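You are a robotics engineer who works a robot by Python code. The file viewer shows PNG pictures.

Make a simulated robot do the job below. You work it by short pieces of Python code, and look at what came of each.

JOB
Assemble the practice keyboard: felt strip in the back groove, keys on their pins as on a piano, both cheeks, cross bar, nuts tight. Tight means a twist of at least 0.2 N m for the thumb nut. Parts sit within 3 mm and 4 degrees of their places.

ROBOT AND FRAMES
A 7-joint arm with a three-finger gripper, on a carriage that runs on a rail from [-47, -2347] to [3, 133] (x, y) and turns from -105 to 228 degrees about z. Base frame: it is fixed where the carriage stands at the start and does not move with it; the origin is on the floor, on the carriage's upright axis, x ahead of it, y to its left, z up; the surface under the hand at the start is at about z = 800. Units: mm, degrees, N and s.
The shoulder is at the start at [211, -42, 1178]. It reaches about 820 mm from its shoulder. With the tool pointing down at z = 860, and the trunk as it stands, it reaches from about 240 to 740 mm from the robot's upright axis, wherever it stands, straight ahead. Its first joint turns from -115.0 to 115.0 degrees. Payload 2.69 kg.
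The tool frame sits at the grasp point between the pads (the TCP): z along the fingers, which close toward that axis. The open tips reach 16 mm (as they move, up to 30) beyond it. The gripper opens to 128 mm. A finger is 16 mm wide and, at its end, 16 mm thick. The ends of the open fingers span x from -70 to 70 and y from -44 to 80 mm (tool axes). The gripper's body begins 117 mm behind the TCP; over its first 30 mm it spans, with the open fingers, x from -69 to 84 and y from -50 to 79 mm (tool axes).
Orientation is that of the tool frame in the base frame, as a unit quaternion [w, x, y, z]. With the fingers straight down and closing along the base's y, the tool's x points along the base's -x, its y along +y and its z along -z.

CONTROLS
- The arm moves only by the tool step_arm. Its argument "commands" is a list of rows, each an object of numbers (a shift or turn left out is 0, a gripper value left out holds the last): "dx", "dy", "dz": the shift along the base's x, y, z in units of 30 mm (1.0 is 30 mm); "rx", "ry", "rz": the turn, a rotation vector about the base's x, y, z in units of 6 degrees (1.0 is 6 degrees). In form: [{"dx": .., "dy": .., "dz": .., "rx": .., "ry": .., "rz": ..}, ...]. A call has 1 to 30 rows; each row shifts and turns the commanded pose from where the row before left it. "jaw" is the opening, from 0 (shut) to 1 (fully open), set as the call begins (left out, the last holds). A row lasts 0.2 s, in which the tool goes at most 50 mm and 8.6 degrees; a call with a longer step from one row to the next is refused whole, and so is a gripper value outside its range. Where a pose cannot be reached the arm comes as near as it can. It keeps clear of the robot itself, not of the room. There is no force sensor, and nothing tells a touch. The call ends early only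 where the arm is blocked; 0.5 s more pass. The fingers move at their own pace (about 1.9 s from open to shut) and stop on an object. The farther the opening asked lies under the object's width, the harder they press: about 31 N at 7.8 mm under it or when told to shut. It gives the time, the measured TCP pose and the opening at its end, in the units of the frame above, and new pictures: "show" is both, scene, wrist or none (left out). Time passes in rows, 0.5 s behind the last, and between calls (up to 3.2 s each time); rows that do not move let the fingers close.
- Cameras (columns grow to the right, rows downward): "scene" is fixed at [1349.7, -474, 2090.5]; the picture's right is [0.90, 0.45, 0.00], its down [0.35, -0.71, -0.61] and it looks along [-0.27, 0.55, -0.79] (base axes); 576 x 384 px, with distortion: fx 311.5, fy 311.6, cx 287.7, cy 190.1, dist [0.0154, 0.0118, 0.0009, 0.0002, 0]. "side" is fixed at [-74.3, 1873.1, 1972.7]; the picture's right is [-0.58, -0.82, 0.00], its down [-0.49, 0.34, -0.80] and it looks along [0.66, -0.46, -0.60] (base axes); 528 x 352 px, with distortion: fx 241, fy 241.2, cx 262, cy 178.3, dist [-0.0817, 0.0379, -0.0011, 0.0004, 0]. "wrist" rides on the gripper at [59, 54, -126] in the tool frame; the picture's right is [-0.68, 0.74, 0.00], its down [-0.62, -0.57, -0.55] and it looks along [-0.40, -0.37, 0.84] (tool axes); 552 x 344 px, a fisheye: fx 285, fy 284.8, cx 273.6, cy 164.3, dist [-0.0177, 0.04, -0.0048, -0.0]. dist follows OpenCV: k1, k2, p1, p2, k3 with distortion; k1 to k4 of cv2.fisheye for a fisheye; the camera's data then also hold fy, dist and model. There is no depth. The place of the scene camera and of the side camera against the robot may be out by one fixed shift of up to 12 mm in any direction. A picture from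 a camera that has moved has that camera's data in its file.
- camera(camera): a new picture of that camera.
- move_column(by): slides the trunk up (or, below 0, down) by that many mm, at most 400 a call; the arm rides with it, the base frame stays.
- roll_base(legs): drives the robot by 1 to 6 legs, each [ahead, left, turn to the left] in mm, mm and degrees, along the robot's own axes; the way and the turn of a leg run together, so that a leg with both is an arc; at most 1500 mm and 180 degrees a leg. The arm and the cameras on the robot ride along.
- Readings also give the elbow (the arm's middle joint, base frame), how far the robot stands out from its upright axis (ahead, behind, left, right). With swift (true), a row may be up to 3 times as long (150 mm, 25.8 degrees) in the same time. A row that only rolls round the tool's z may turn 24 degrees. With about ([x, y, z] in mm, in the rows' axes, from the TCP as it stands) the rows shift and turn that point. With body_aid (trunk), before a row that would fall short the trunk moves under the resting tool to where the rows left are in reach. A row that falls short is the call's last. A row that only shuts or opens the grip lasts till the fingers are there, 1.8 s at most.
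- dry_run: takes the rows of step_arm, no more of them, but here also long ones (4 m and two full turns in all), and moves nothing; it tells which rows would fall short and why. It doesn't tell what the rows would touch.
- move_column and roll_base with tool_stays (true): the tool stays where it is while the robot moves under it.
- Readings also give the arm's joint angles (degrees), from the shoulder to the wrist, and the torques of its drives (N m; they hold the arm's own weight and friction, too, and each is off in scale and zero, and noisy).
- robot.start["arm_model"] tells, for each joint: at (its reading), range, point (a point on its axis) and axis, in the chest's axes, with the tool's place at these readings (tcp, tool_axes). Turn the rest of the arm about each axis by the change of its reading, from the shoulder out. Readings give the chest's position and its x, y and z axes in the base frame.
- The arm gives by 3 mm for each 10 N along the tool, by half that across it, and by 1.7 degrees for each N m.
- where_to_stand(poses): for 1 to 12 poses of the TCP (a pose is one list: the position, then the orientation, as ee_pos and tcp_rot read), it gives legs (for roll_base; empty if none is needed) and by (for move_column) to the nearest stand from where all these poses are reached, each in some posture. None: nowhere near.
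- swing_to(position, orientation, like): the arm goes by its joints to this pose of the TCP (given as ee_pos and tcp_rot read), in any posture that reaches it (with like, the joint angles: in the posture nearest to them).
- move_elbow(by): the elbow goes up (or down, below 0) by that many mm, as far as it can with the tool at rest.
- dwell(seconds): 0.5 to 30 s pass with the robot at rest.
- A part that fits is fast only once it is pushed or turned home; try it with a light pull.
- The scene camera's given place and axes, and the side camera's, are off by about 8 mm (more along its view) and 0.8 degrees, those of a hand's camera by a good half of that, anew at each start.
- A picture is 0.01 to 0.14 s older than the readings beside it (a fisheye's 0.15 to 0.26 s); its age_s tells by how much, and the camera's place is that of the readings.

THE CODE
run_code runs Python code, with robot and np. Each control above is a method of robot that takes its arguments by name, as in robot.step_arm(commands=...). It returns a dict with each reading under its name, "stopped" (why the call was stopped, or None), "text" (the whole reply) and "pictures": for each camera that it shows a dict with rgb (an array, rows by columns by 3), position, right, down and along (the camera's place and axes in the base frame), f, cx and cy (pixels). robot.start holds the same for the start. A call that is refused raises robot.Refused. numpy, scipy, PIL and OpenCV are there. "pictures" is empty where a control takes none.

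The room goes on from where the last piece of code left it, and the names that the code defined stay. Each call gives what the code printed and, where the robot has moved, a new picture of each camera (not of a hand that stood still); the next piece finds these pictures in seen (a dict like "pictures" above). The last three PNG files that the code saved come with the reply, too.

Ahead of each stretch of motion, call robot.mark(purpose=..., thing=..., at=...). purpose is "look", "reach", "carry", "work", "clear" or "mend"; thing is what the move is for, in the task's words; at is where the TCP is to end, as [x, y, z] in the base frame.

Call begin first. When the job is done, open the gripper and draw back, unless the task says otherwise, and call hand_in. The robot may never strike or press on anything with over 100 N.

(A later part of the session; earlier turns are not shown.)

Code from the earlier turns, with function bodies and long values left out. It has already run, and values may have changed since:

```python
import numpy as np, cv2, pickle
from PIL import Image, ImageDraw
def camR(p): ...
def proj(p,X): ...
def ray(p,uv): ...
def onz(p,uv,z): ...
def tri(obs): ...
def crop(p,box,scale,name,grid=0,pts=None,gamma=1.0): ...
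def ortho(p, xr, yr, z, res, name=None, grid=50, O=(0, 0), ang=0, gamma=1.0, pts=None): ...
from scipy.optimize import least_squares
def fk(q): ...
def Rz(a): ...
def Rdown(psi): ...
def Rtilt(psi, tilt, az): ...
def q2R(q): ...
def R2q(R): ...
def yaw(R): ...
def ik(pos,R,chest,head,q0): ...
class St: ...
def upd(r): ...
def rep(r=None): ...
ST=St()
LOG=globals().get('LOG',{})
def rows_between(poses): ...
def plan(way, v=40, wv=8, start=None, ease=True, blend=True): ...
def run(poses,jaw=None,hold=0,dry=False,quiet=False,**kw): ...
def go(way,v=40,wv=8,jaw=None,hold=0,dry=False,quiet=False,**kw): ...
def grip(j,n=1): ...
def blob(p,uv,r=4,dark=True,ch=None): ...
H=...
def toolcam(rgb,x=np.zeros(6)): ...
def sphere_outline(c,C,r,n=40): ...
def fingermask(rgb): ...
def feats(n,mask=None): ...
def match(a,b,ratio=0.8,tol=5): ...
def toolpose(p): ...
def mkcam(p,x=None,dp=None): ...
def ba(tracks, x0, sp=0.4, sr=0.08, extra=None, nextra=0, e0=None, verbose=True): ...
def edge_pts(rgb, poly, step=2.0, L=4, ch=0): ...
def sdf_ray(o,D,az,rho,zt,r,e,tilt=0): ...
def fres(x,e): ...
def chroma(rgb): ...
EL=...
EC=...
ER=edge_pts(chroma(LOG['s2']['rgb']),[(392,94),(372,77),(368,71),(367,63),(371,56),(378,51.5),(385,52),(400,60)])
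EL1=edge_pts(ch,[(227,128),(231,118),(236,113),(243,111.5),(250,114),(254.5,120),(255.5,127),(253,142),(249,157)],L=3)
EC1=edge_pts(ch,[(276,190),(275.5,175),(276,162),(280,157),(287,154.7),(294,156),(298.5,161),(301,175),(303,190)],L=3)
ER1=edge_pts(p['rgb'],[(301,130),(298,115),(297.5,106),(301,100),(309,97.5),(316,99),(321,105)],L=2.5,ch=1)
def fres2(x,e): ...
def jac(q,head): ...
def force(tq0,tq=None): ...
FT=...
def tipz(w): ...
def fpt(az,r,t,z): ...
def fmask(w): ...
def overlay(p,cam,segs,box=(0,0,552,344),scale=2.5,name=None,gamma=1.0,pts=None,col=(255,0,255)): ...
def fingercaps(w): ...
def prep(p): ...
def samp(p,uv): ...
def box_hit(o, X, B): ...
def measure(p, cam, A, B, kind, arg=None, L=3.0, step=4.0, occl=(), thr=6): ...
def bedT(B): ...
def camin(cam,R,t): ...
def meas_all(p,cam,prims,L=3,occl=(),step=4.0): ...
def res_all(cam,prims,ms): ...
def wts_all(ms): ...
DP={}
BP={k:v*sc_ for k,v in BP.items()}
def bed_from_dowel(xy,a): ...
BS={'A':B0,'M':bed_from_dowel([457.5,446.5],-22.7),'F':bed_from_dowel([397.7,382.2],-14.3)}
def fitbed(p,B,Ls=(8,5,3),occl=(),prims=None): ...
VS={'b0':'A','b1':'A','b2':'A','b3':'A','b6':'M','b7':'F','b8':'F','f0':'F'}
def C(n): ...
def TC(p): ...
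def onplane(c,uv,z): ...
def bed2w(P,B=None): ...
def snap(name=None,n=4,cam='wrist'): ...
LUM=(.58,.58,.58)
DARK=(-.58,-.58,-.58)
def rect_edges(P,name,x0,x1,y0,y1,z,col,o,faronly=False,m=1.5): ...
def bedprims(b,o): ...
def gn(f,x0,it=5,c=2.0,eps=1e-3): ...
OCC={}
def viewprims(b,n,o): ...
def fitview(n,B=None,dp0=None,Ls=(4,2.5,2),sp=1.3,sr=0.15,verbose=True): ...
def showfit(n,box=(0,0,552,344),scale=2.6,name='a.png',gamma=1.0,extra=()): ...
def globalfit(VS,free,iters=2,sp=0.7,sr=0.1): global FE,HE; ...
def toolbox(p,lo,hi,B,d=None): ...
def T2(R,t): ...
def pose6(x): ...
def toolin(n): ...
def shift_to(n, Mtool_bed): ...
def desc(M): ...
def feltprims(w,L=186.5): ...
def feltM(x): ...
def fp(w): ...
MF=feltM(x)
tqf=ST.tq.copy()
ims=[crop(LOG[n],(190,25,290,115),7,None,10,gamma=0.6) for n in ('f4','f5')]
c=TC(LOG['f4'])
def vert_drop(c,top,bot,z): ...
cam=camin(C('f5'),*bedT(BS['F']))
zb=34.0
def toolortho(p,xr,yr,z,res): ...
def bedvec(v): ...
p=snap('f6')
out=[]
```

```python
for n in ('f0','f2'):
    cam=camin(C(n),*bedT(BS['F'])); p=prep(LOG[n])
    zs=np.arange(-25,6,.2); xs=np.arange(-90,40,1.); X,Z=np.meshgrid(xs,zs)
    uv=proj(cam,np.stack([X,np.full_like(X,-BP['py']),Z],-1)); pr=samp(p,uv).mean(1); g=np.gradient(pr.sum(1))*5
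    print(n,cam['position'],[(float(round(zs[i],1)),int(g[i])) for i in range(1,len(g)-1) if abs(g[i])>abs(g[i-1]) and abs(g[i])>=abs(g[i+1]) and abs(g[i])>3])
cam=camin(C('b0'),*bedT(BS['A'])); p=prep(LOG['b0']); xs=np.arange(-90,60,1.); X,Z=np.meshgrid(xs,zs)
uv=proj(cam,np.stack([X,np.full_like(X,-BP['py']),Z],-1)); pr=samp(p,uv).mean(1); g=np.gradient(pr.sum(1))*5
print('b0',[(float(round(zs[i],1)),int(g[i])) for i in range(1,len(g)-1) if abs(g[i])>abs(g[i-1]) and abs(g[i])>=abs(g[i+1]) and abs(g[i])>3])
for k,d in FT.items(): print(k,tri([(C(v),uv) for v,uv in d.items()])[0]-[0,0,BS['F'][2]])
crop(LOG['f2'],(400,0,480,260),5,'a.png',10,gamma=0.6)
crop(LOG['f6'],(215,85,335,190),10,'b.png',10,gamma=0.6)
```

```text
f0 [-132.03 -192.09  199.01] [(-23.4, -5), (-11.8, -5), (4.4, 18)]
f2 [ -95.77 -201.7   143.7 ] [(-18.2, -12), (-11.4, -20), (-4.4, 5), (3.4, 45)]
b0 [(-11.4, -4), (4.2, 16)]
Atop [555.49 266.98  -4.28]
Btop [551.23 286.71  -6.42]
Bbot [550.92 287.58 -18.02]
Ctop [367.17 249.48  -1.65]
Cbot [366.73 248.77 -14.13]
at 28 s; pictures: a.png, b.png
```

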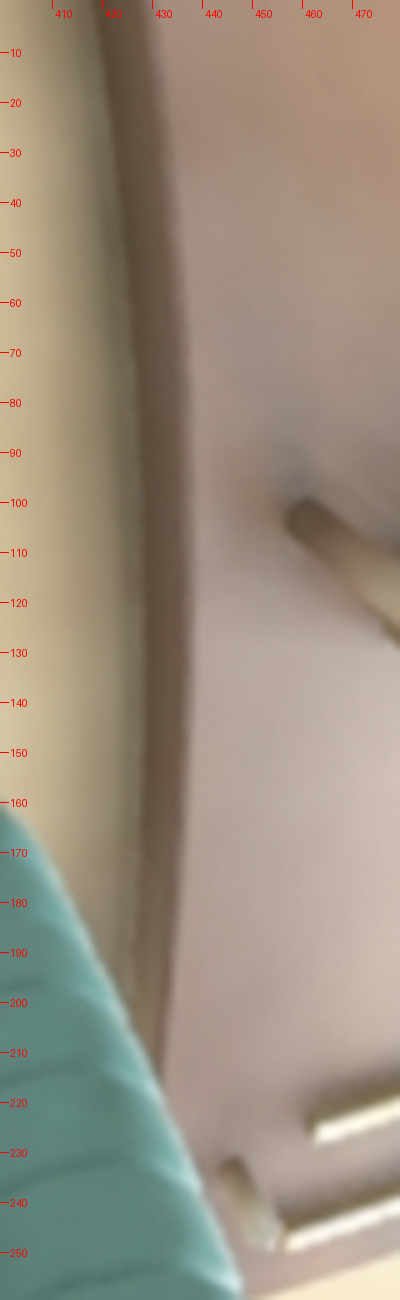

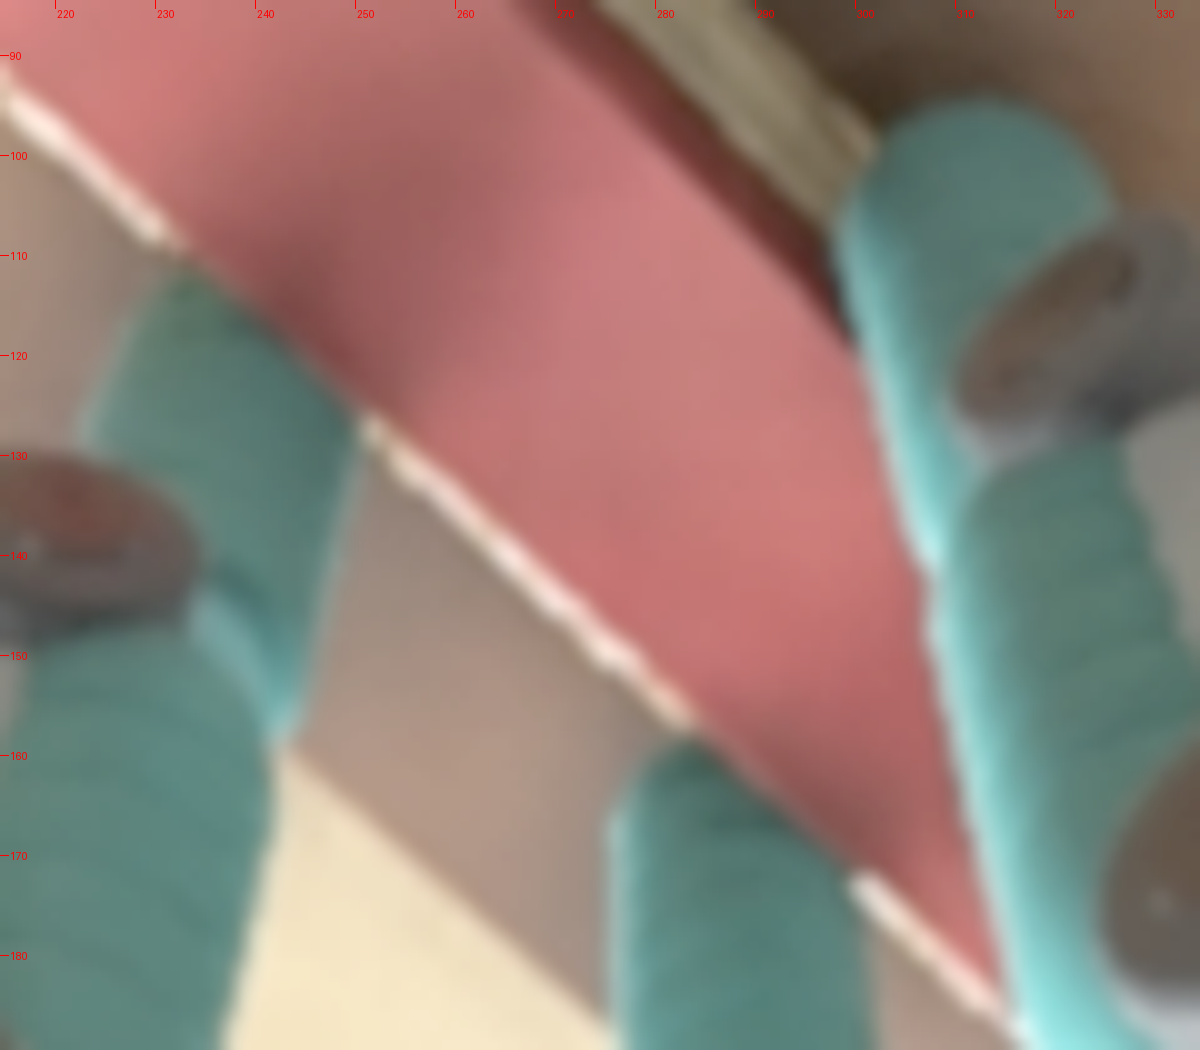

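```python
R1=Rz(-0.2)@ST.R; p0=ST.p.copy()
poses=[(p0,ST.R),(p0+[0,0,3.5],ST.R),(p0+[0,0,4]+bedvec([0.7,0,0]),R1),(p0+[0,0,3]+bedvec([0.7,0,0]),R1),(p0+[0,0,1.5]+bedvec([0.7,0,0]),R1),(p0+[0,0,0]+bedvec([0.7,0,0]),R1)]
run(poses,hold=1); print(force(tqf))
p=snap('f7'); OCC['f7']=[toolbox(p,(-132,-8,20),(60,20,35),BS['F'])]; fitview('f7',dp0=DP['f4'])
print(desc(toolin('f7')@MF))
out=[]
for n in ('f6','f7'):
    im,xs,ys=toolortho(LOG[n],(-110,70),(-25,30),zb,7); out.append(np.clip(im,0,255))
Image.fromarray((255*(np.vstack(out)/255)**0.6).astype(np.uint8)).save('a.png')
```

```text
t 29.3 p [662.7, 390.7, 851.1] yaw 255.94 z-axis [0.27 0.21] w 36.8 stop None
   q [10.5, -2.7, 61.8, 55.2, -20.6, 73.9, -75.0] tq [-1.4, 1.6, -16.54, -5.45, -0.34, 0.31, -0.16] base [2.4, 130.3, 29.0] chest z 1100.3
   err [ 1.92 -1.13 -0.2 ] [ 0.23 -0.11  0.11]
[-1.67 -1.21 -2.32]
f7 dp [ 1.08 -2.18 -0.34  0.06  0.07  0.07] sd [0.07 0.09 0.12] n 249 mad 0.23
xyz [112.56  -1.17  18.04] yaw 90.06 pitch -0.28 roll -0.00
at 29 s; pictures: scene, wrist, side, a.png
```

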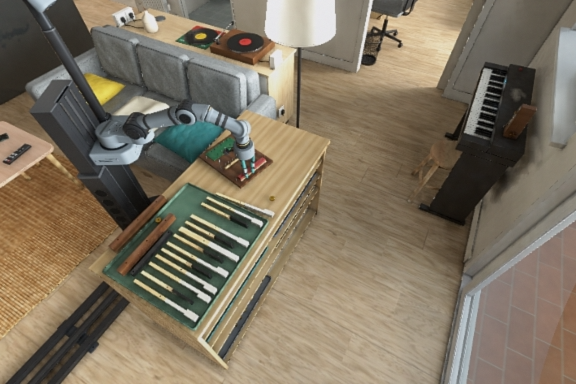

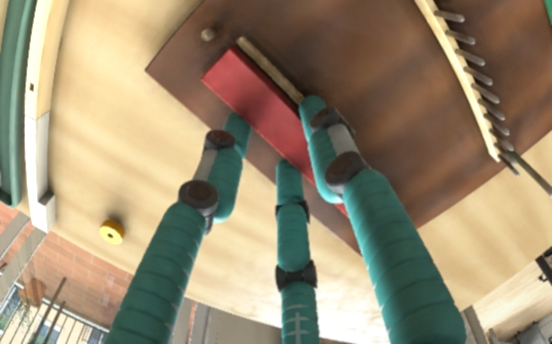

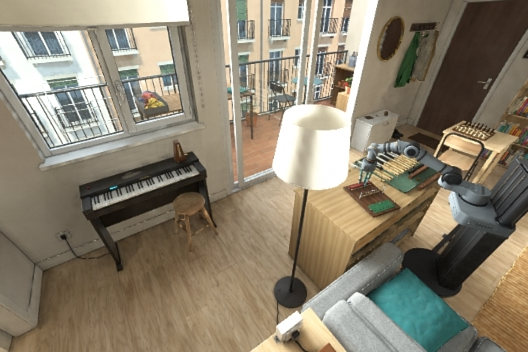

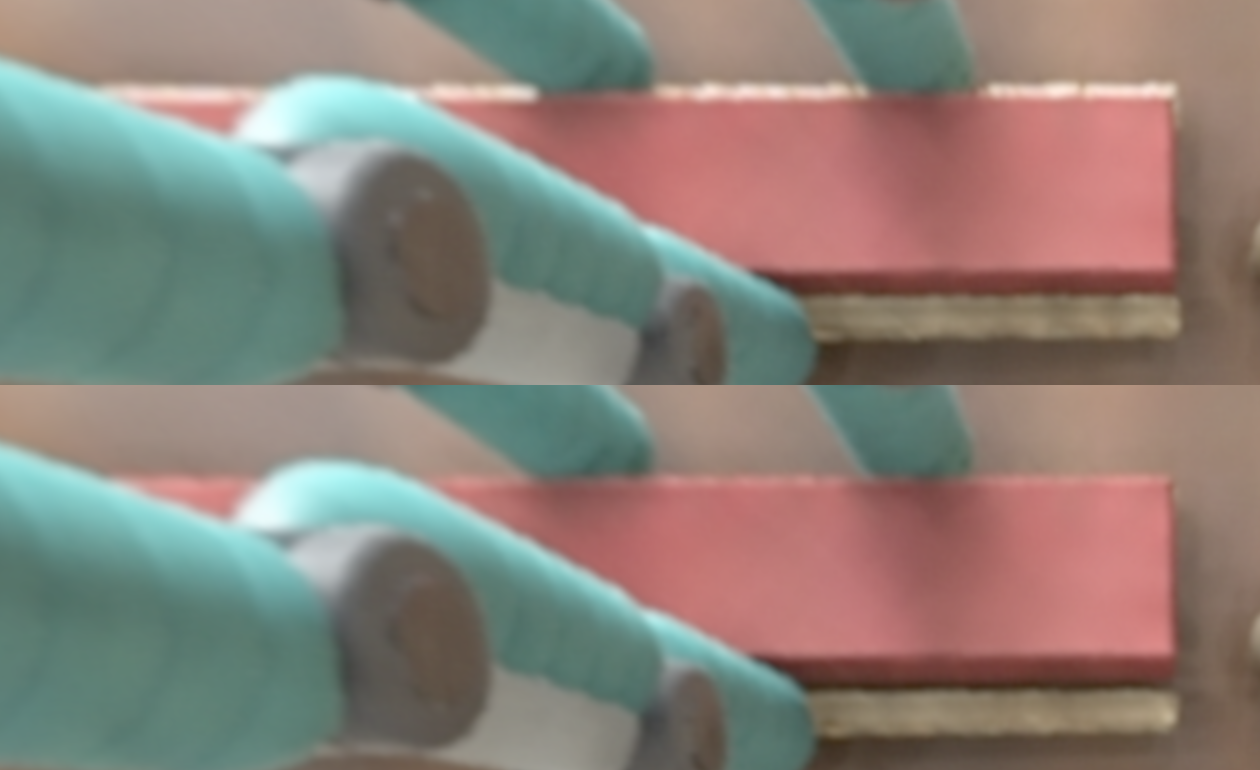

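```python
p0=ST.p.copy(); R1=ST.R; s=bedvec([-0.85,0.7,0])
poses=[(p0,R1),(p0+[0,0,3.5],R1),(p0+[0,0,4]+s,R1),(p0+[0,0,3]+s,R1),(p0+[0,0,1.5]+s,R1),(p0+s,R1)]
run(poses,hold=1); print(force(tqf))
p=snap('f8'); OCC['f8']=[toolbox(p,(-132,-8,20),(60,20,35),BS['F'])]; fitview('f8',dp0=DP['f4'])
print(desc(toolin('f8')@MF))
out=[]
for n in ('f7','f8'):
    im,xs,ys=toolortho(LOG[n],(-110,70),(-25,30),zb,7); out.append(np.clip(im,0,255))
Image.fromarray((255*(np.vstack(out)/255)**0.6).astype(np.uint8)).save('a.png')
```

```text
t 30.6 p [661.4, 392.1, 850.3] yaw 256.03 z-axis [0.09 0.07] w 36.8 stop None
   q [10.5, -2.8, 61.8, 55.4, -20.5, 74.0, -75.1] tq [-0.27, 2.0, -17.47, -5.48, -0.17, -0.35, -0.15] base [2.4, 130.3, 29.0] chest z 1100.3
   err [-0.64  0.52 -0.8 ] [-0.14  0.18  0.09]
[ 0.5  -0.54 -3.31]
f8 dp [ 0.32 -0.51  0.99  0.23  0.16  0.12] sd [0.07 0.09 0.11] n 271 mad 0.21
xyz [110.45  -0.9   18.16] yaw 90.16 pitch -0.23 roll 0.23
at 31 s; pictures: scene, wrist, side, a.png
```

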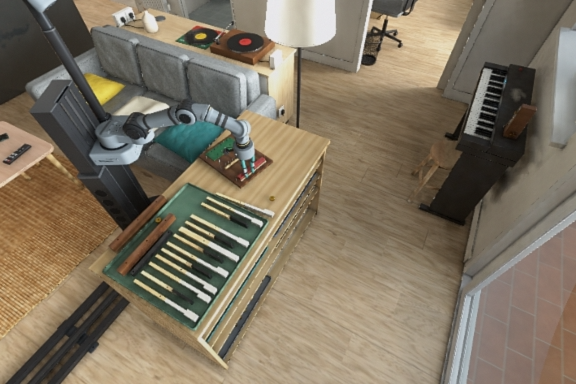

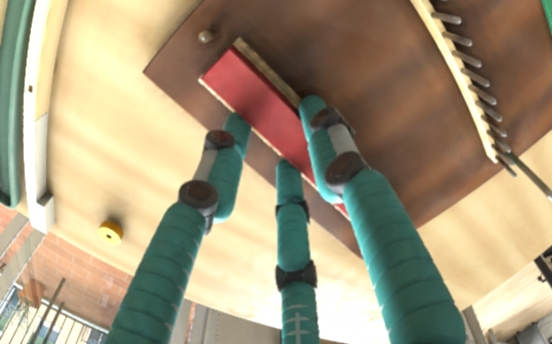

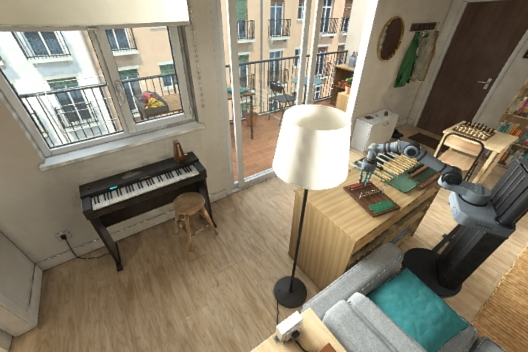

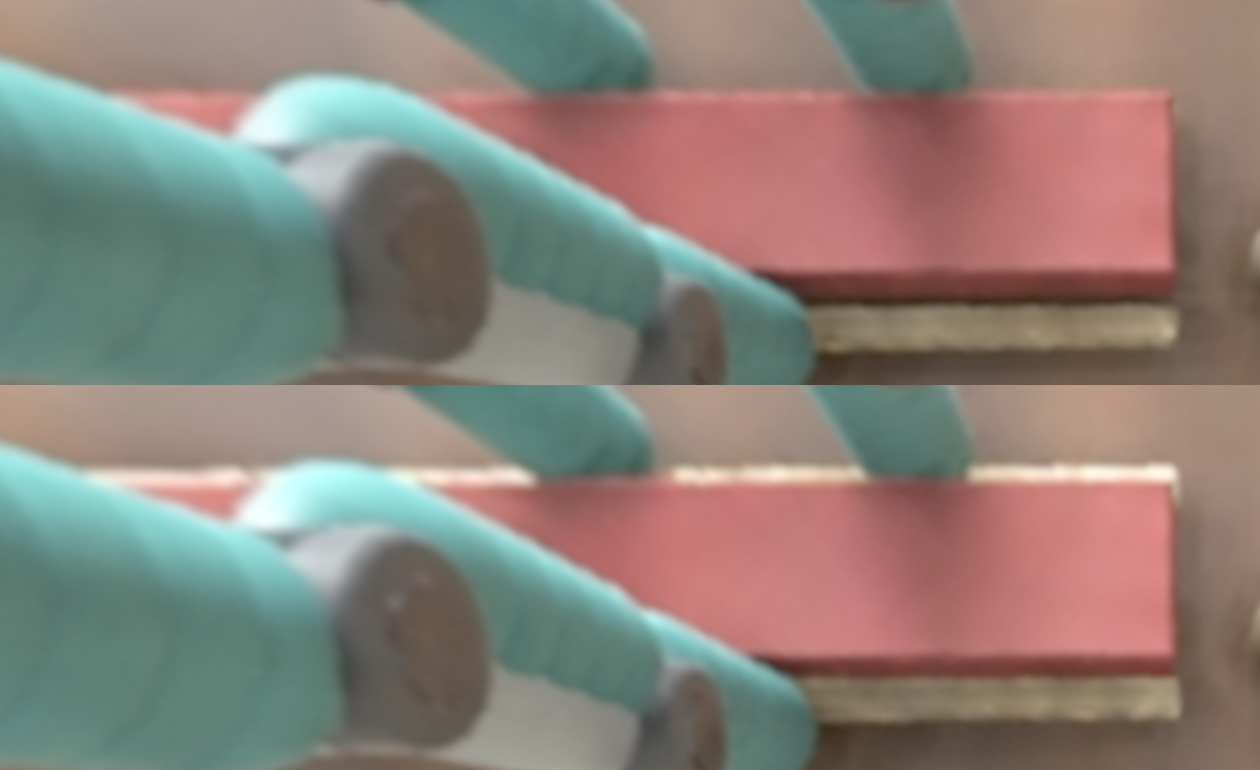

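```python
robot.mark(purpose='clear',thing='felt strip',at=(ST.p+[0,0,40]).tolist())
grip(48/128); print(force(tqf))
p=snap('f9'); OCC['f9']=[toolbox(p,(-132,-8,20),(60,20,35),BS['F'])]; fitview('f9',dp0=DP['f4'])
print(desc(toolin('f9')@MF))
out=[]
for n in ('f8','f9'):
    im,xs,ys=toolortho(LOG[n],(-110,70),(-25,30),zb,7); out.append(np.clip(im,0,255))
    for xa,xb in ((40,54),):
        pr=im[:,(xs>xa)&(xs<xb)].mean(1); g=np.linalg.norm(np.gradient(pr,axis=0),axis=1)*7
        print(n,[(float(round(ys[i],2)),int(g[i])) for i in range(1,len(g)-1) if g[i]>g[i-1] and g[i]>=g[i+1] and g[i]>12])
Image.fromarray((255*(np.vstack(out)/255)**0.6).astype(np.uint8)).save('a.png')
```

```text
t 31.4 p [662.4, 390.9, 849.4] yaw 255.53 z-axis [0.09 0.07] w 47.6 stop None
   q [10.5, -2.7, 61.7, 55.5, -20.5, 73.9, -74.6] tq [-1.38, 1.61, -17.27, -5.69, -0.17, -0.08, -0.11] base [2.4, 130.3, 29.0] chest z 1100.2
[-0.37 -0.33 -2.51]
f9 dp [-0.34 -0.78  0.66  0.24  0.04  0.01] sd [0.07 0.09 0.12] n 252 mad 0.2
xyz [111.29  -1.41  18.16] yaw 89.61 pitch -0.25 roll 0.06
f8 [(-13.43, 172), (-11.43, 141), (13.43, 91), (16.86, 62), (19.43, 19), (22.57, 62)]
f9 [(-13.29, 158), (-11.71, 27), (-9.71, 105), (14.29, 87), (16.86, 82), (18.14, 12), (19.57, 25), (22.57, 58), (26.0, 13)]
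at 31 s; pictures: scene, wrist, side, a.png
```

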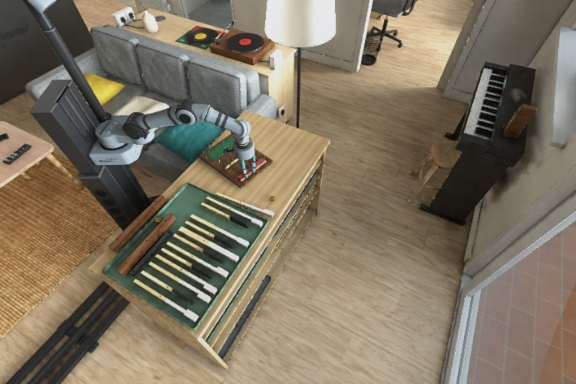

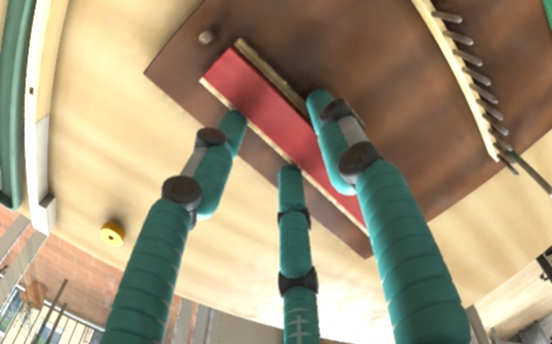

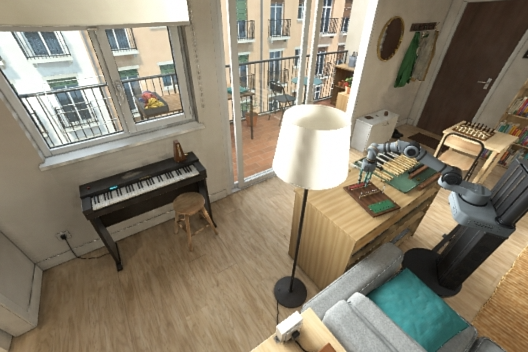

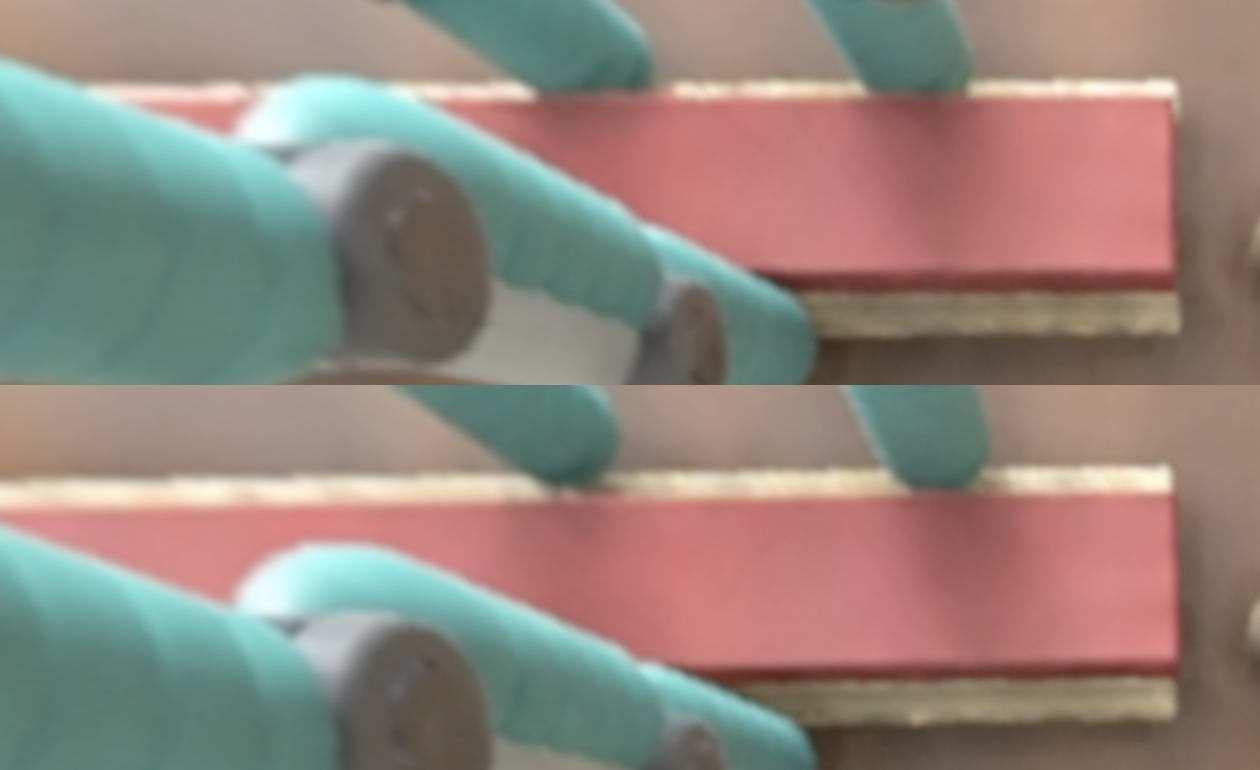

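```python
lib13=r'''
def layout(b):
    p=b['pitch']; s=p*4/7
    ys=[4*p-s/2,4*p-1.5*s,2.5*p,p+1.5*s,p+s/2]+[p-(i+.5)*s for i in range(7)]+[-3.5*p]
    return ys
KN=['C','C#','D','D#','E','F','F#','G','G#','A','A#','B','C2']; BLK=[1,3,6,8,10]; WHT=[0,2,4,5,7,9,11,12]
_bedprims0=globals().get('_bedprims0',bedprims)
def bedprims(b,o):
    b=dict(b); ys=layout(b)
    for i in range(13): b['y%d'%i]=ys[i]
    for j,i in enumerate(BLK): b['yb%d'%j]=ys[i]
    P=_bedprims0(b,o)
    for k in ('d1N','d1X','d0N','d0X'):   # short dowels only when seen well from the side
        A=np.array(P[k][0]); v=o-A
        if np.hypot(v[0],v[1])<0.5*v[2]: del P[k]
    return P
def fres2(x,e):
    c=toolcam(None,x); rho,r,ed,tilt,rho1,z1,t1=e
    a=[sdf_ray(c['position'],ray(c,E),az,rho,15.5,r,ed,tilt) for E,az in ((EL,330),(EC,210),(ER,90))]
    b=[sdf_ray(c['position'],ray(c,E),az,rho1,z1,r,ed,t1) for E,az in ((EL1,330),(EC1,210),(ER1,90))]
    return np.r_[np.concatenate(a+b)/0.25,np.tile([(rho-72.1)/0.3,(rho1-23.75)/0.3,tilt/1.5,t1/1.5],6)]
'''
open('lib13.py','w').write(lib13); exec(lib13)
for n in ('f5','f7','f9'): VS[n]='F'
free=[k for k in BP if not (k[0]=='y')]
globalfit(VS,free,2)
for n in ('f5','f7','f9'): print(n,'TCP above rail top',toolin(n)[2,3]-BP['hg'] if LOG[n].update(B=BS['F'].copy()) is None else 0)
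print(np.round(layout(BP),2))
```

```text
HE [ 2.45 -1.69 -1.25  0.41  0.48  0.05] [0.27 0.27 0.87 0.04 0.05 0.06] FE [71.69  7.72  3.    0.35 23.59 30.71  0.68]
{'A': [704.42, 531.96, 813.63, -29.28], 'F': [557.63, 454.18, 813.63, -13.79], 'M': [624.99, 495.55, 813.63, -21.73]} sd z 0.93
b0 [-1.07  0.68  0.2   0.03 -0.15 -0.06]
b1 [0.37 0.49 0.31 0.08 0.04 0.09]
b2 [ 0.14 -0.7   0.48 -0.08  0.05 -0.04]
b3 [ 0.55 -0.47 -0.41 -0.02  0.    0.03]
b6 [-0.    0.    0.59  0.03 -0.06  0.  ]
b7 [ 0.45 -0.34 -0.03  0.06 -0.04  0.1 ]
b8 [ 0.05  0.84 -0.75  0.02  0.02 -0.1 ]
f0 [-0.67  0.33  0.07  0.02  0.04  0.1 ]
f2 [-0.33 -0.85 -0.7  -0.07  0.14  0.01]
f4 [ 0.92  0.22 -0.48  0.01  0.14  0.07]
f5 [-0.89  0.79  0.2   0.04  0.08  0.04]
f7 [ 0.91 -1.17 -0.18 -0.07 -0.1  -0.06]
f9 [-0.45  0.18  0.7   0.15 -0.1  -0.09]
xw -155.13(0.25) pitch 23.60(0.04) xb -107.95(0.19) hf 4.24(0.13) gx0 -170.29(0.27) gx1 -91.68(0.16) gy 94.67(0.17) hr 13.81(0.14) ry 94.52(0.18) g0 95.28(0.18) g1 125.38(0.24) hg 5.76(0.10) sx -16.99(0.07) sy 107.58(0.19) dx0 -137.28(0.24) dx1 103.21(0.53) px0 -188.29(0.35) px1 151.79(0.30) py 125.26(0.24) rw 2.41(0.03) gw 3.00(0.03)
f5 TCP above rail top 31.625448202213693
f7 TCP above rail top 31.574115310320327
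f9 TCP above rail top 31.578329895378193
[ 87.65  74.16  58.99  43.82  30.34  16.86   3.37 -10.11 -23.6  -37.08 -50.57 -64.05 -82.59]
at 31 s; pictures: none, as the robot has not moved
```

```python
KP0={}
for k,d in H.items():
    if k[0]=='k':
        n='s1' if 's1' in d and k!='k11' else 's2'
        if 's0' in d and 's1' in d: print(k,tri([(C(v),d[v]) for v in('s0','s1')])[0])
        KP0[k]=onz(C(n),d[n],822.5)
KP0['k8']=onz(C('s0'),blob(LOG['s0'],(449.5,11.3),2),822.5)
KP0['k12']=onz(C('f4'),blob(LOG['f4'],(41,77),3),819); KP0['k11']=onz(C('b0'),H['k11']['b0'],822.5)
print({k:v.round(1).tolist() for k,v in KP0.items()})
hk=KP0['k7']; Rk=Rdown(-1.0)
gp=hk+Rk@np.array([-45,-6.4,0]); print(gp)
robot.mark(purpose='reach',thing='key top C',at=[gp[0],gp[1],846])
way=[(ST.p+[0,0,30],ST.R),([650,330,915],Rdown(215)),([645,190,920],Rdown(130)),([650,50,905],Rdown(45)),([gp[0],gp[1],880],Rk)]
ps=plan(way,40,8.4); print(len(ps)); run(ps,dry=True)
```

```text
k0 [ 700.45 -328.64  824.  ]
k1 [ 700.71 -285.84  825.61]
k2 [ 701.85 -240.85  824.82]
k3 [ 702.97 -200.79  823.77]
k4 [ 703.4  -165.44  824.3 ]
k6 [705.05 -84.73 823.99]
k7 [705.49 -44.42 824.35]
{'k0': [701.5, -329.8, 822.5], 'k1': [702.3, -287.7, 822.5], 'k2': [703.2, -242.0, 822.5], 'k3': [704.0, -201.3, 822.5], 'k4': [704.3, -166.0, 822.5], 'k5': [704.8, -130.3, 822.5], 'k6': [705.9, -84.8, 822.5], 'k7': [706.3, -44.3, 822.5], 'k9': [707.8, 36.8, 822.5], 'k10': [709.2, 117.7, 822.5], 'k11': [711.4, 153.2, 822.5], 'k12': [728.1, 213.6, 819.0], 'k8': [707.1, -3.1, 822.5]}
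[661.44 -37.16 822.5 ]
34
33 rows: every row is in reach
at 31 s; pictures: scene, wrist, side
```

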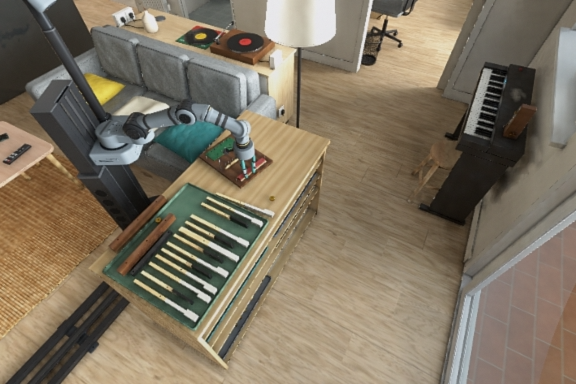

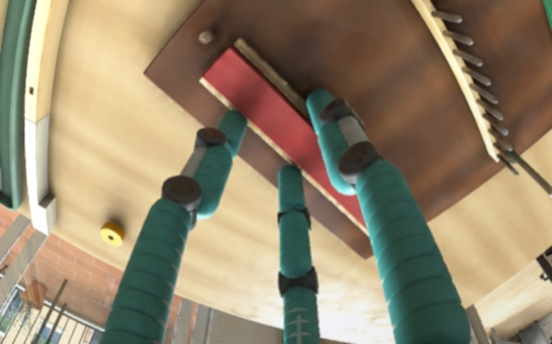

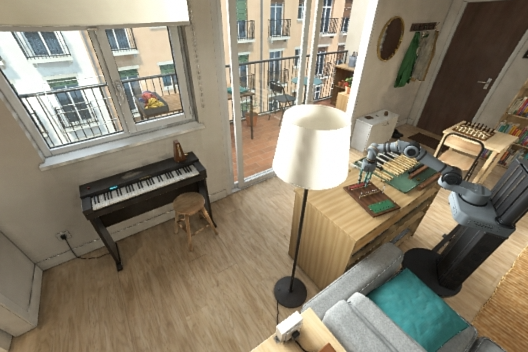

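```python
go([(ST.p+[0,0,30],ST.R),([650,330,915],Rdown(215)),([650,200,925],Rdown(130))],40,8.4,jaw=45/128)
snap('t0')
way=[([650,50,905],Rdown(45)),([gp[0],gp[1],880],Rk)]
go(way,40,8.4,dry=True)
go(way,40,8.4,hold=1)
p=snap('k7a')
crop(LOG['t0'],(0,0,552,344),2.6,'a.png',50,gamma=1.3)
crop(p,(0,0,552,344),2.6,'b.png',50,gamma=1.3)
ortho(C('k7a'),(540,900),(-200,60),824,3.8,'c.png',gamma=1.4,grid=20)
```

```text
t 35.3 p [649.1, 202.2, 924.2] yaw 129.95 z-axis [0.05 0.1 ] w 44.6 stop None
   q [7.3, 24.2, 44.3, 73.4, -20.3, 73.2, 27.4] tq [-0.85, 1.66, -16.41, -6.62, -0.02, -0.07, -0.11] base [2.4, 130.3, 29.0] chest z 1100.2
   err [-0.9  2.2 -0.8] [ 0.1  -0.05 -0.05]
17 rows: every row is in reach
t 39.3 p [660.1, -37.8, 880.7] yaw 358.97 z-axis [-0.11  0.12] w 44.6 stop None
   q [19.4, 36.3, 62.8, 44.7, -25.0, 86.2, 129.5] tq [-1.61, 1.88, -19.15, -6.31, 0.0, -0.26, -0.17] base [2.4, 130.3, 29.0] chest z 1097.1
   err [-1.34 -0.64  0.7 ] [ 0.12  0.11 -0.03]
at 39 s; pictures: scene, wrist, side, a.png, b.png, c.png
```

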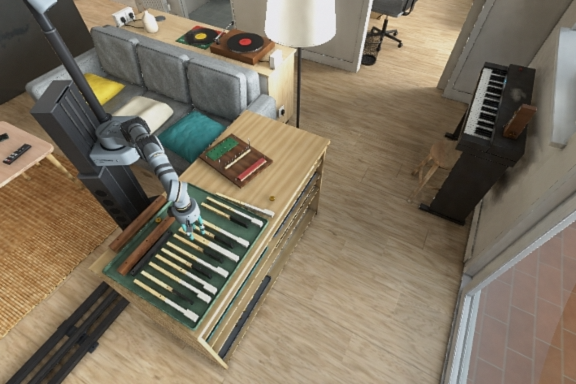

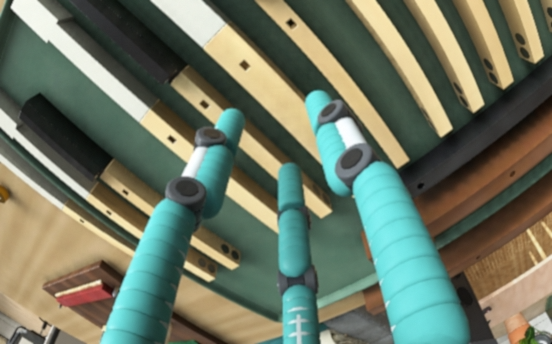

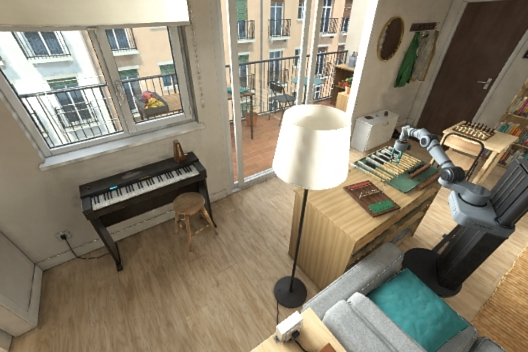

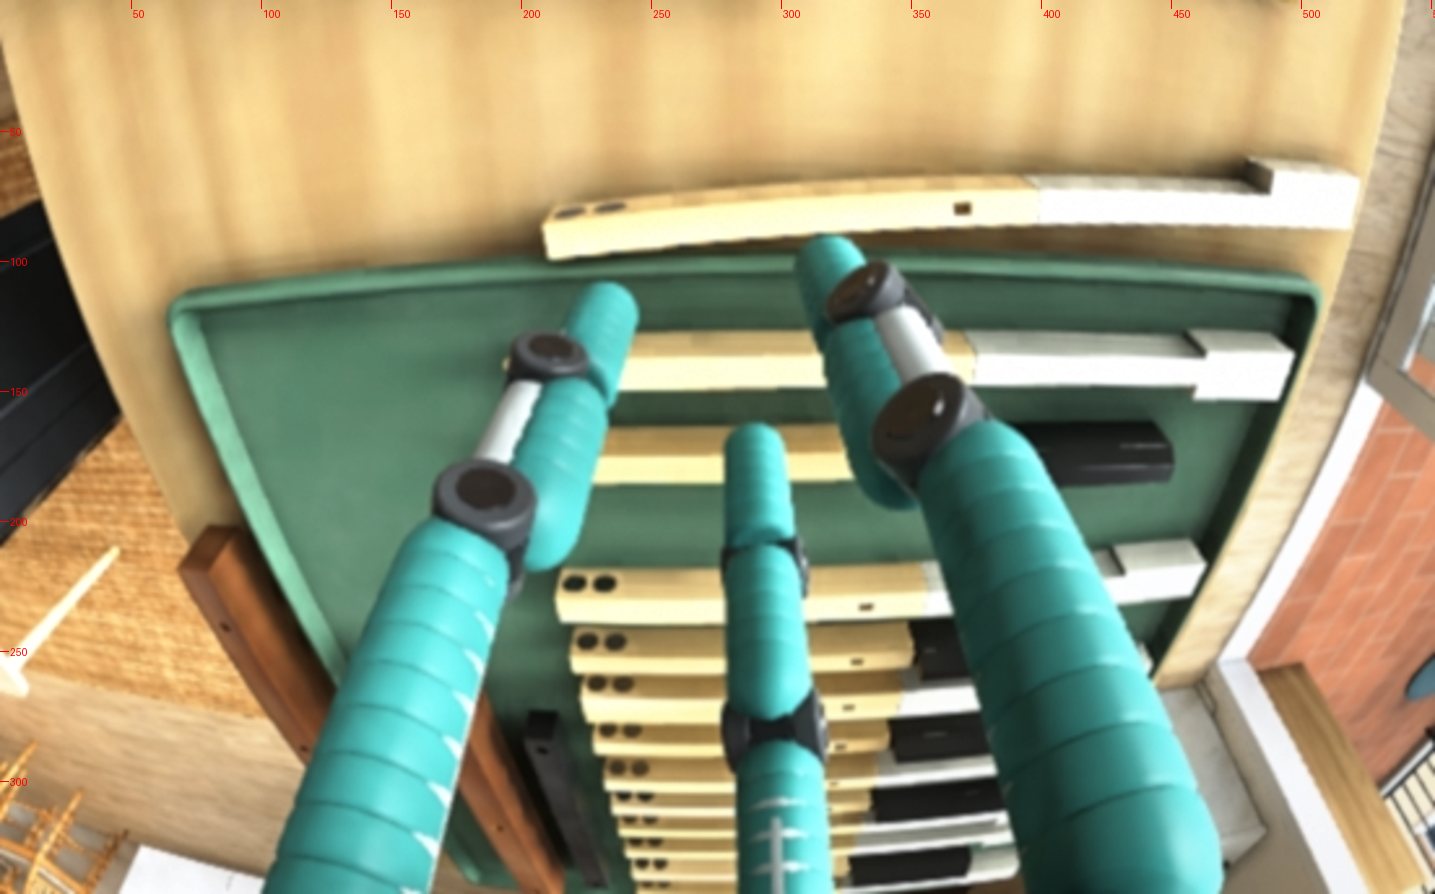

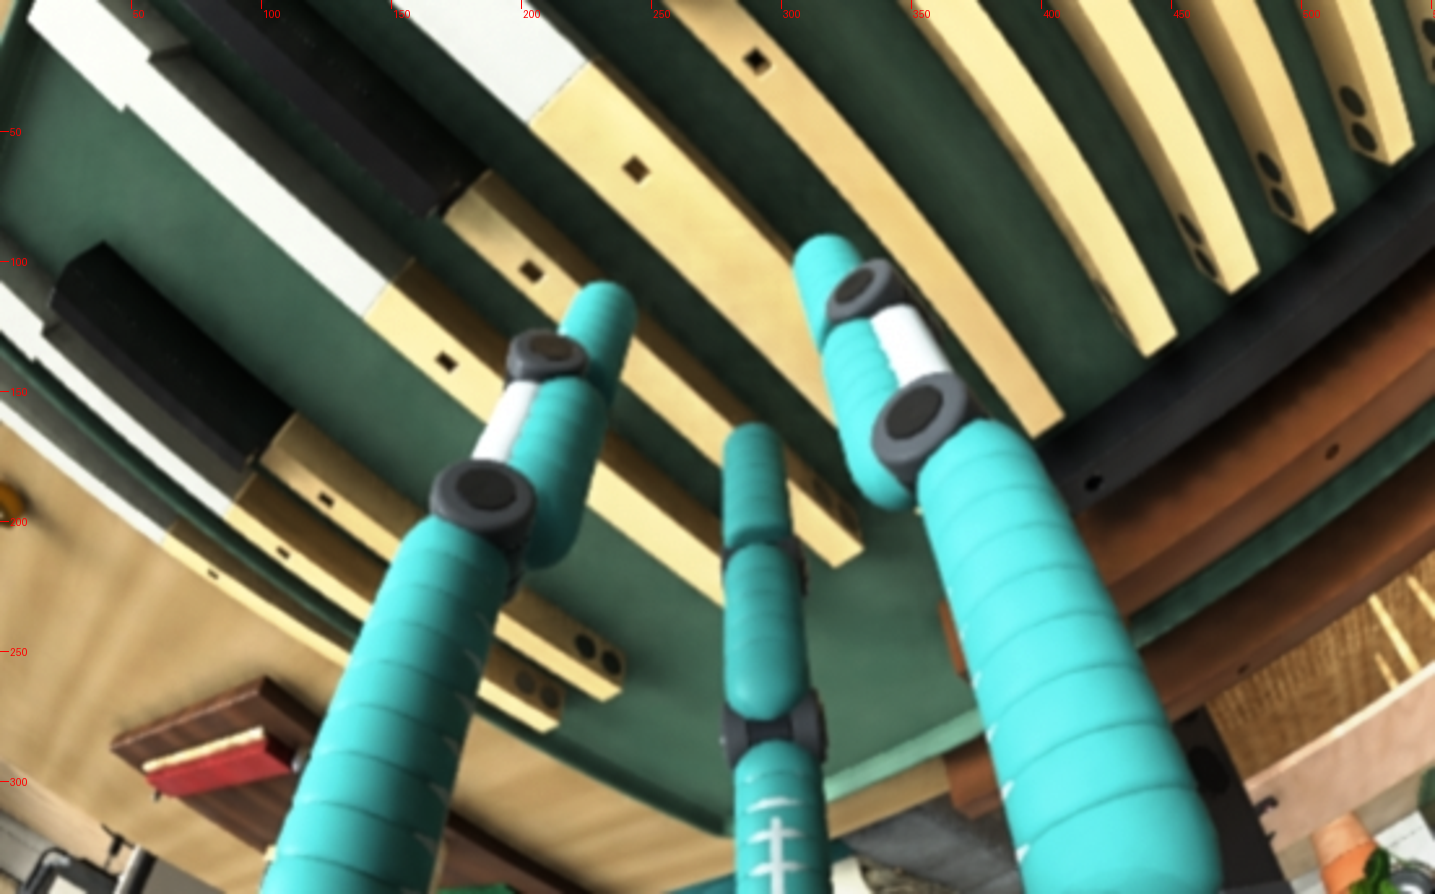

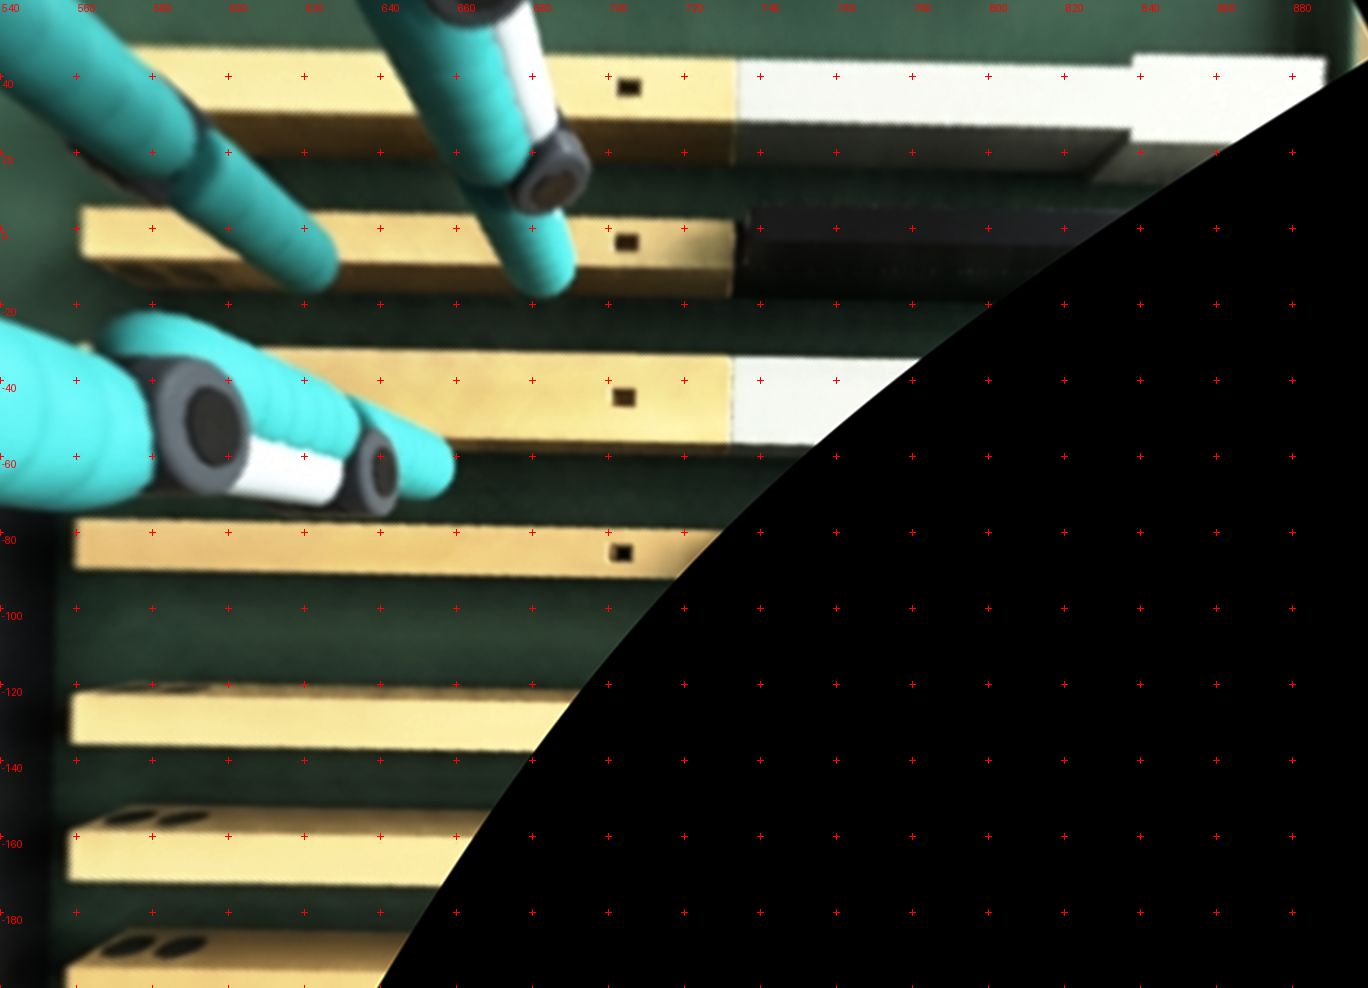

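```python
lib14=r'''
KG=dict(xb=143.5,xw=-28.5,h=20.,hx=3.15,hy=2.3,xh=-132.,xf=-183.)
WOOD=(.75,.3,-.3)
def keyprims(g,w,black,o,bottom=True,front=False):
    P={}; x0=-8 if black else g['xw']+2; x1=g['xb']-2
    for s,n in ((1,'L'),(-1,'R')):
        for j,(a,b) in enumerate(((x0,40),(40,x1))):
            P[n+str(j)]=((a,s*w/2,0),(b,s*w/2,0),'edge',((0,-s,0),(.7,.6,.3)))
        if not black: P[n+'w']=((g['xh']+3,s*w/2,0),(g['xw']-2,s*w/2,0),'edge',((0,-s,0),LUM))
        if bottom and s*o[1]>w/2+0.15*o[2]: P[n+'b']=((-25,s*w/2,-g['h']),(100,s*w/2,-g['h']),'edge',((0,0,1),(.8,-.4,-.4)))
    P['back']=((g['xb'],-w/2+1.5,0),(g['xb'],w/2-1.5,0),'edge',((-1,0,0),(.7,.6,.3)))
    if not black: P['wb']=((g['xw'],-w/2+1.5,0),(g['xw'],w/2-1.5,0),'edge',((-1,0,0),(-.3,-.1,.9)))
    hx,hy=g['hx'],g['hy']
    P['h0']=((-hx,-hy+.8,0),(-hx,hy-.8,0),'edge',((1,0,0),DARK)); P['h1']=((hx,-hy+.8,0),(hx,hy-.8,0),'edge',((-1,0,0),DARK))
    P['h2']=((-hx+.8,-hy,0),(hx-.8,-hy,0),'edge',((0,1,0),DARK)); P['h3']=((-hx+.8,hy,0),(hx-.8,hy,0),'edge',((0,-1,0),DARK))
    return P
def wts_key(ms):
    if not ms: return np.zeros(0)
    return np.concatenate([np.minimum(m[:,5]/30,1)*min(1,np.sqrt(8/len(m)))*(1.6 if k[0]=='h' else 0.6 if k[-1]=='b' and k!='wb' else 1) for k,m in ms.items()])
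'''
open('lib14.py','w').write(lib14); exec(lib14)
ISB={k:k in('k1','k4','k6','k8','k10') for k in KP0}
KW={k:12.8 for k in KP0}; KW['k7']=22.8; KW['k9']=16.2
KS={k:np.array([v[0]-1,v[1],824.,179.]) for k,v in KP0.items()}
KS['k12']=np.array([727,214,821,183.5])
c=C('k7a')
for k,uv in (('k6',(290.5,23)),('k7',(244,64.5)),('k8',(204,103.5)),('k9',(171.5,139)),('k10',(124.5,191.5)),('k11',(108,212)),('k12',(81,220.5))):
    b_=blob(LOG['k7a'],uv,5); KS[k][:2]=onz(c,b_,KS[k][2])[:2]; print(k,KS[k])
c=C('t0')
for k,uv in (('k12',(369.5,79.5)),('k9',(332.5,233)),('k8',(329,254)),('k7',(326,271.5)),('k6',(322,286.5))): print(k,onz(c,blob(LOG['t0'],uv,4),KS[k][2]))
def keybox(k,KS_=None):
    K=(KS_ or KS)[k]; return (Rz(K[3]),K[:3],(-183 if not ISB[k] else -131,-KW[k]/2,-20),(143,KW[k]/2,-0.3))
def trayfit(views,keys,Ls=(4,2.5,2),freeg=('xb','xw','h','hx','hy')):
    for L in Ls:
        MS={}; OO={}
        for n in views:
            DP.setdefault(n,np.zeros(6)); p=prep(LOG[n])
            for k in keys:
                R,t=bedT(KS[k]); cam=camin(C(n),R,t); OO[n,k]=cam['position']
                if np.linalg.norm(cam['position'])>420: continue
                oc=[(R.T@b[0],R.T@(b[1]-t),b[2],b[3]) for b in (keybox(j) for j in KS if j!=k)]
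                ms=meas_all(p,cam,keyprims(KG,KW[k],ISB[k],cam['position']),L,oc)
                if ms: MS[n,k]=(ms,wts_key(ms))
        x0=np.r_[KS[keys[0]][2],KS['k12'][2],[KG[g] for g in freeg],np.concatenate([np.r_[KS[k][[0,1,3]],KW[k]] for k in keys]),np.concatenate([DP[n] for n in views])]
        def un(x):
            g=dict(KG); g.update(zip(freeg,x[2:])); i=2+len(freeg)
            ks={k:np.array([x[i+4*j],x[i+4*j+1],x[1] if k=='k12' else x[0],x[i+4*j+2]]) for j,k in enumerate(keys)}; kw={k:x[i+4*j+3] for j,k in enumerate(keys)}; i+=4*len(keys)
            return g,ks,kw,{n:x[i+6*j:i+6*j+6] for j,n in enumerate(views)}
        cache={}
        def f(x):
            g,ks,kw,ds=un(x); out=[]
            for (n,k),(ms,w) in MS.items():
                kk=(n,k,kw[k])+tuple(ks[k])+tuple(ds[n])+tuple(x[2:2+len(freeg)])
                if kk not in cache: cache[kk]=res_all(camin(mkcam(LOG[n],None,ds[n]),*bedT(ks[k])),keyprims(g,kw[k],ISB[k],OO[n,k]),ms)*w/0.35
                out.append(cache[kk])
            m=len(x)-6*len(views)
            return np.concatenate(out),np.concatenate([np.r_[ds[n][:3]/0.7,ds[n][3:]/0.12] for n in views]+[(x[:m]-x0[:m])/3])
        x,Cv=gn(f,x0,3,c=max(1.5,L)); g,ks,kw,ds=un(x); KG.update(g); KS.update(ks); KW.update(kw); DP.update(ds)
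    print({k:round(float(v),2) for k,v in KG.items()},np.sqrt(np.diag(Cv))[:7])
    for k in keys: print(k,KS[k],round(KW[k],2))
    for n in views: print(n,DP[n])
    return MS
keepDP={n:DP[n].copy() for n in DP}
MS=trayfit(['k7a','t0','f0','f2','f4','b1'],['k3','k4','k5','k6','k7','k8','k9','k10','k11','k12'])
DP.update({n:keepDP[n] for n in ('f0','f2','f4','b1')})
def keysegs(k,o=(0,0,100)):
    R,t=bedT(KS[k]); return [(R@np.array(v[0])+t,R@np.array(v[1])+t) for v in keyprims(KG,KW[k],ISB[k],o).values()]
overlay(LOG['k7a'],C('k7a'),sum([keysegs(k,camin(C('k7a'),*bedT(KS[k]))['position']) for k in KS],[]),(60,0,460,290),3.6,'a.png',col=(255,0,0))
```

```text
k6 [704.03 -85.68 824.   179.  ]
k7 [704.43 -44.58 824.   179.  ]
k8 [704.91  -3.9  824.   179.  ]
k9 [705.56  36.9  824.   179.  ]
k10 [707.2  118.39 824.   179.  ]
k11 [708.05 160.73 824.   179.  ]
k12 [727.66 198.88 821.   183.5 ]
k12 [727.55 214.16 821.  ]
k9 [706.34  31.61 824.  ]
k8 [705.75  -9.22 824.  ]
k7 [704.78 -49.45 824.  ]
k6 [704.47 -96.93 824.  ]
{'xb': 140.8, 'xw': -28.72, 'h': 19.4, 'hx': 2.89, 'hy': 2.09, 'xh': -132.0, 'xf': -183.0} [0.44 0.48 0.33 0.18 0.31 0.05 0.06]
k3 [ 702.65 -201.    827.83  178.82] 12.79
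k4 [ 703.02 -166.01  827.83  178.9 ] 12.87
k5 [ 703.35 -130.98  827.83  178.91] 12.9
k6 [703.58 -85.51 827.83 179.07] 13.03
k7 [704.37 -44.99 827.83 179.12] 23.05
k8 [705.03  -4.5  827.83 179.21] 13.19
k9 [705.66  36.18 827.83 179.34] 16.52
k10 [706.05 117.72 827.83 179.47] 13.75
k11 [707.14 161.88 827.83 180.12] 16.6
k12 [728.45 194.26 819.63 179.21] 5.64
k7a [-0.61 -0.47  1.45  0.55 -0.62  0.07]
t0 [-0.49  0.79  1.07 -0.05  0.23  0.24]
f0 [ 0.55  0.4  -1.21  0.15  0.14 -0.04]
f2 [ 0.49 -0.18 -1.31 -0.07  0.07 -0.16]
f4 [-0.01 -0.37  0.04  0.01  0.04  0.02]
b1 [0. 0. 0. 0. 0. 0.]
at 39 s; pictures: a.png
```

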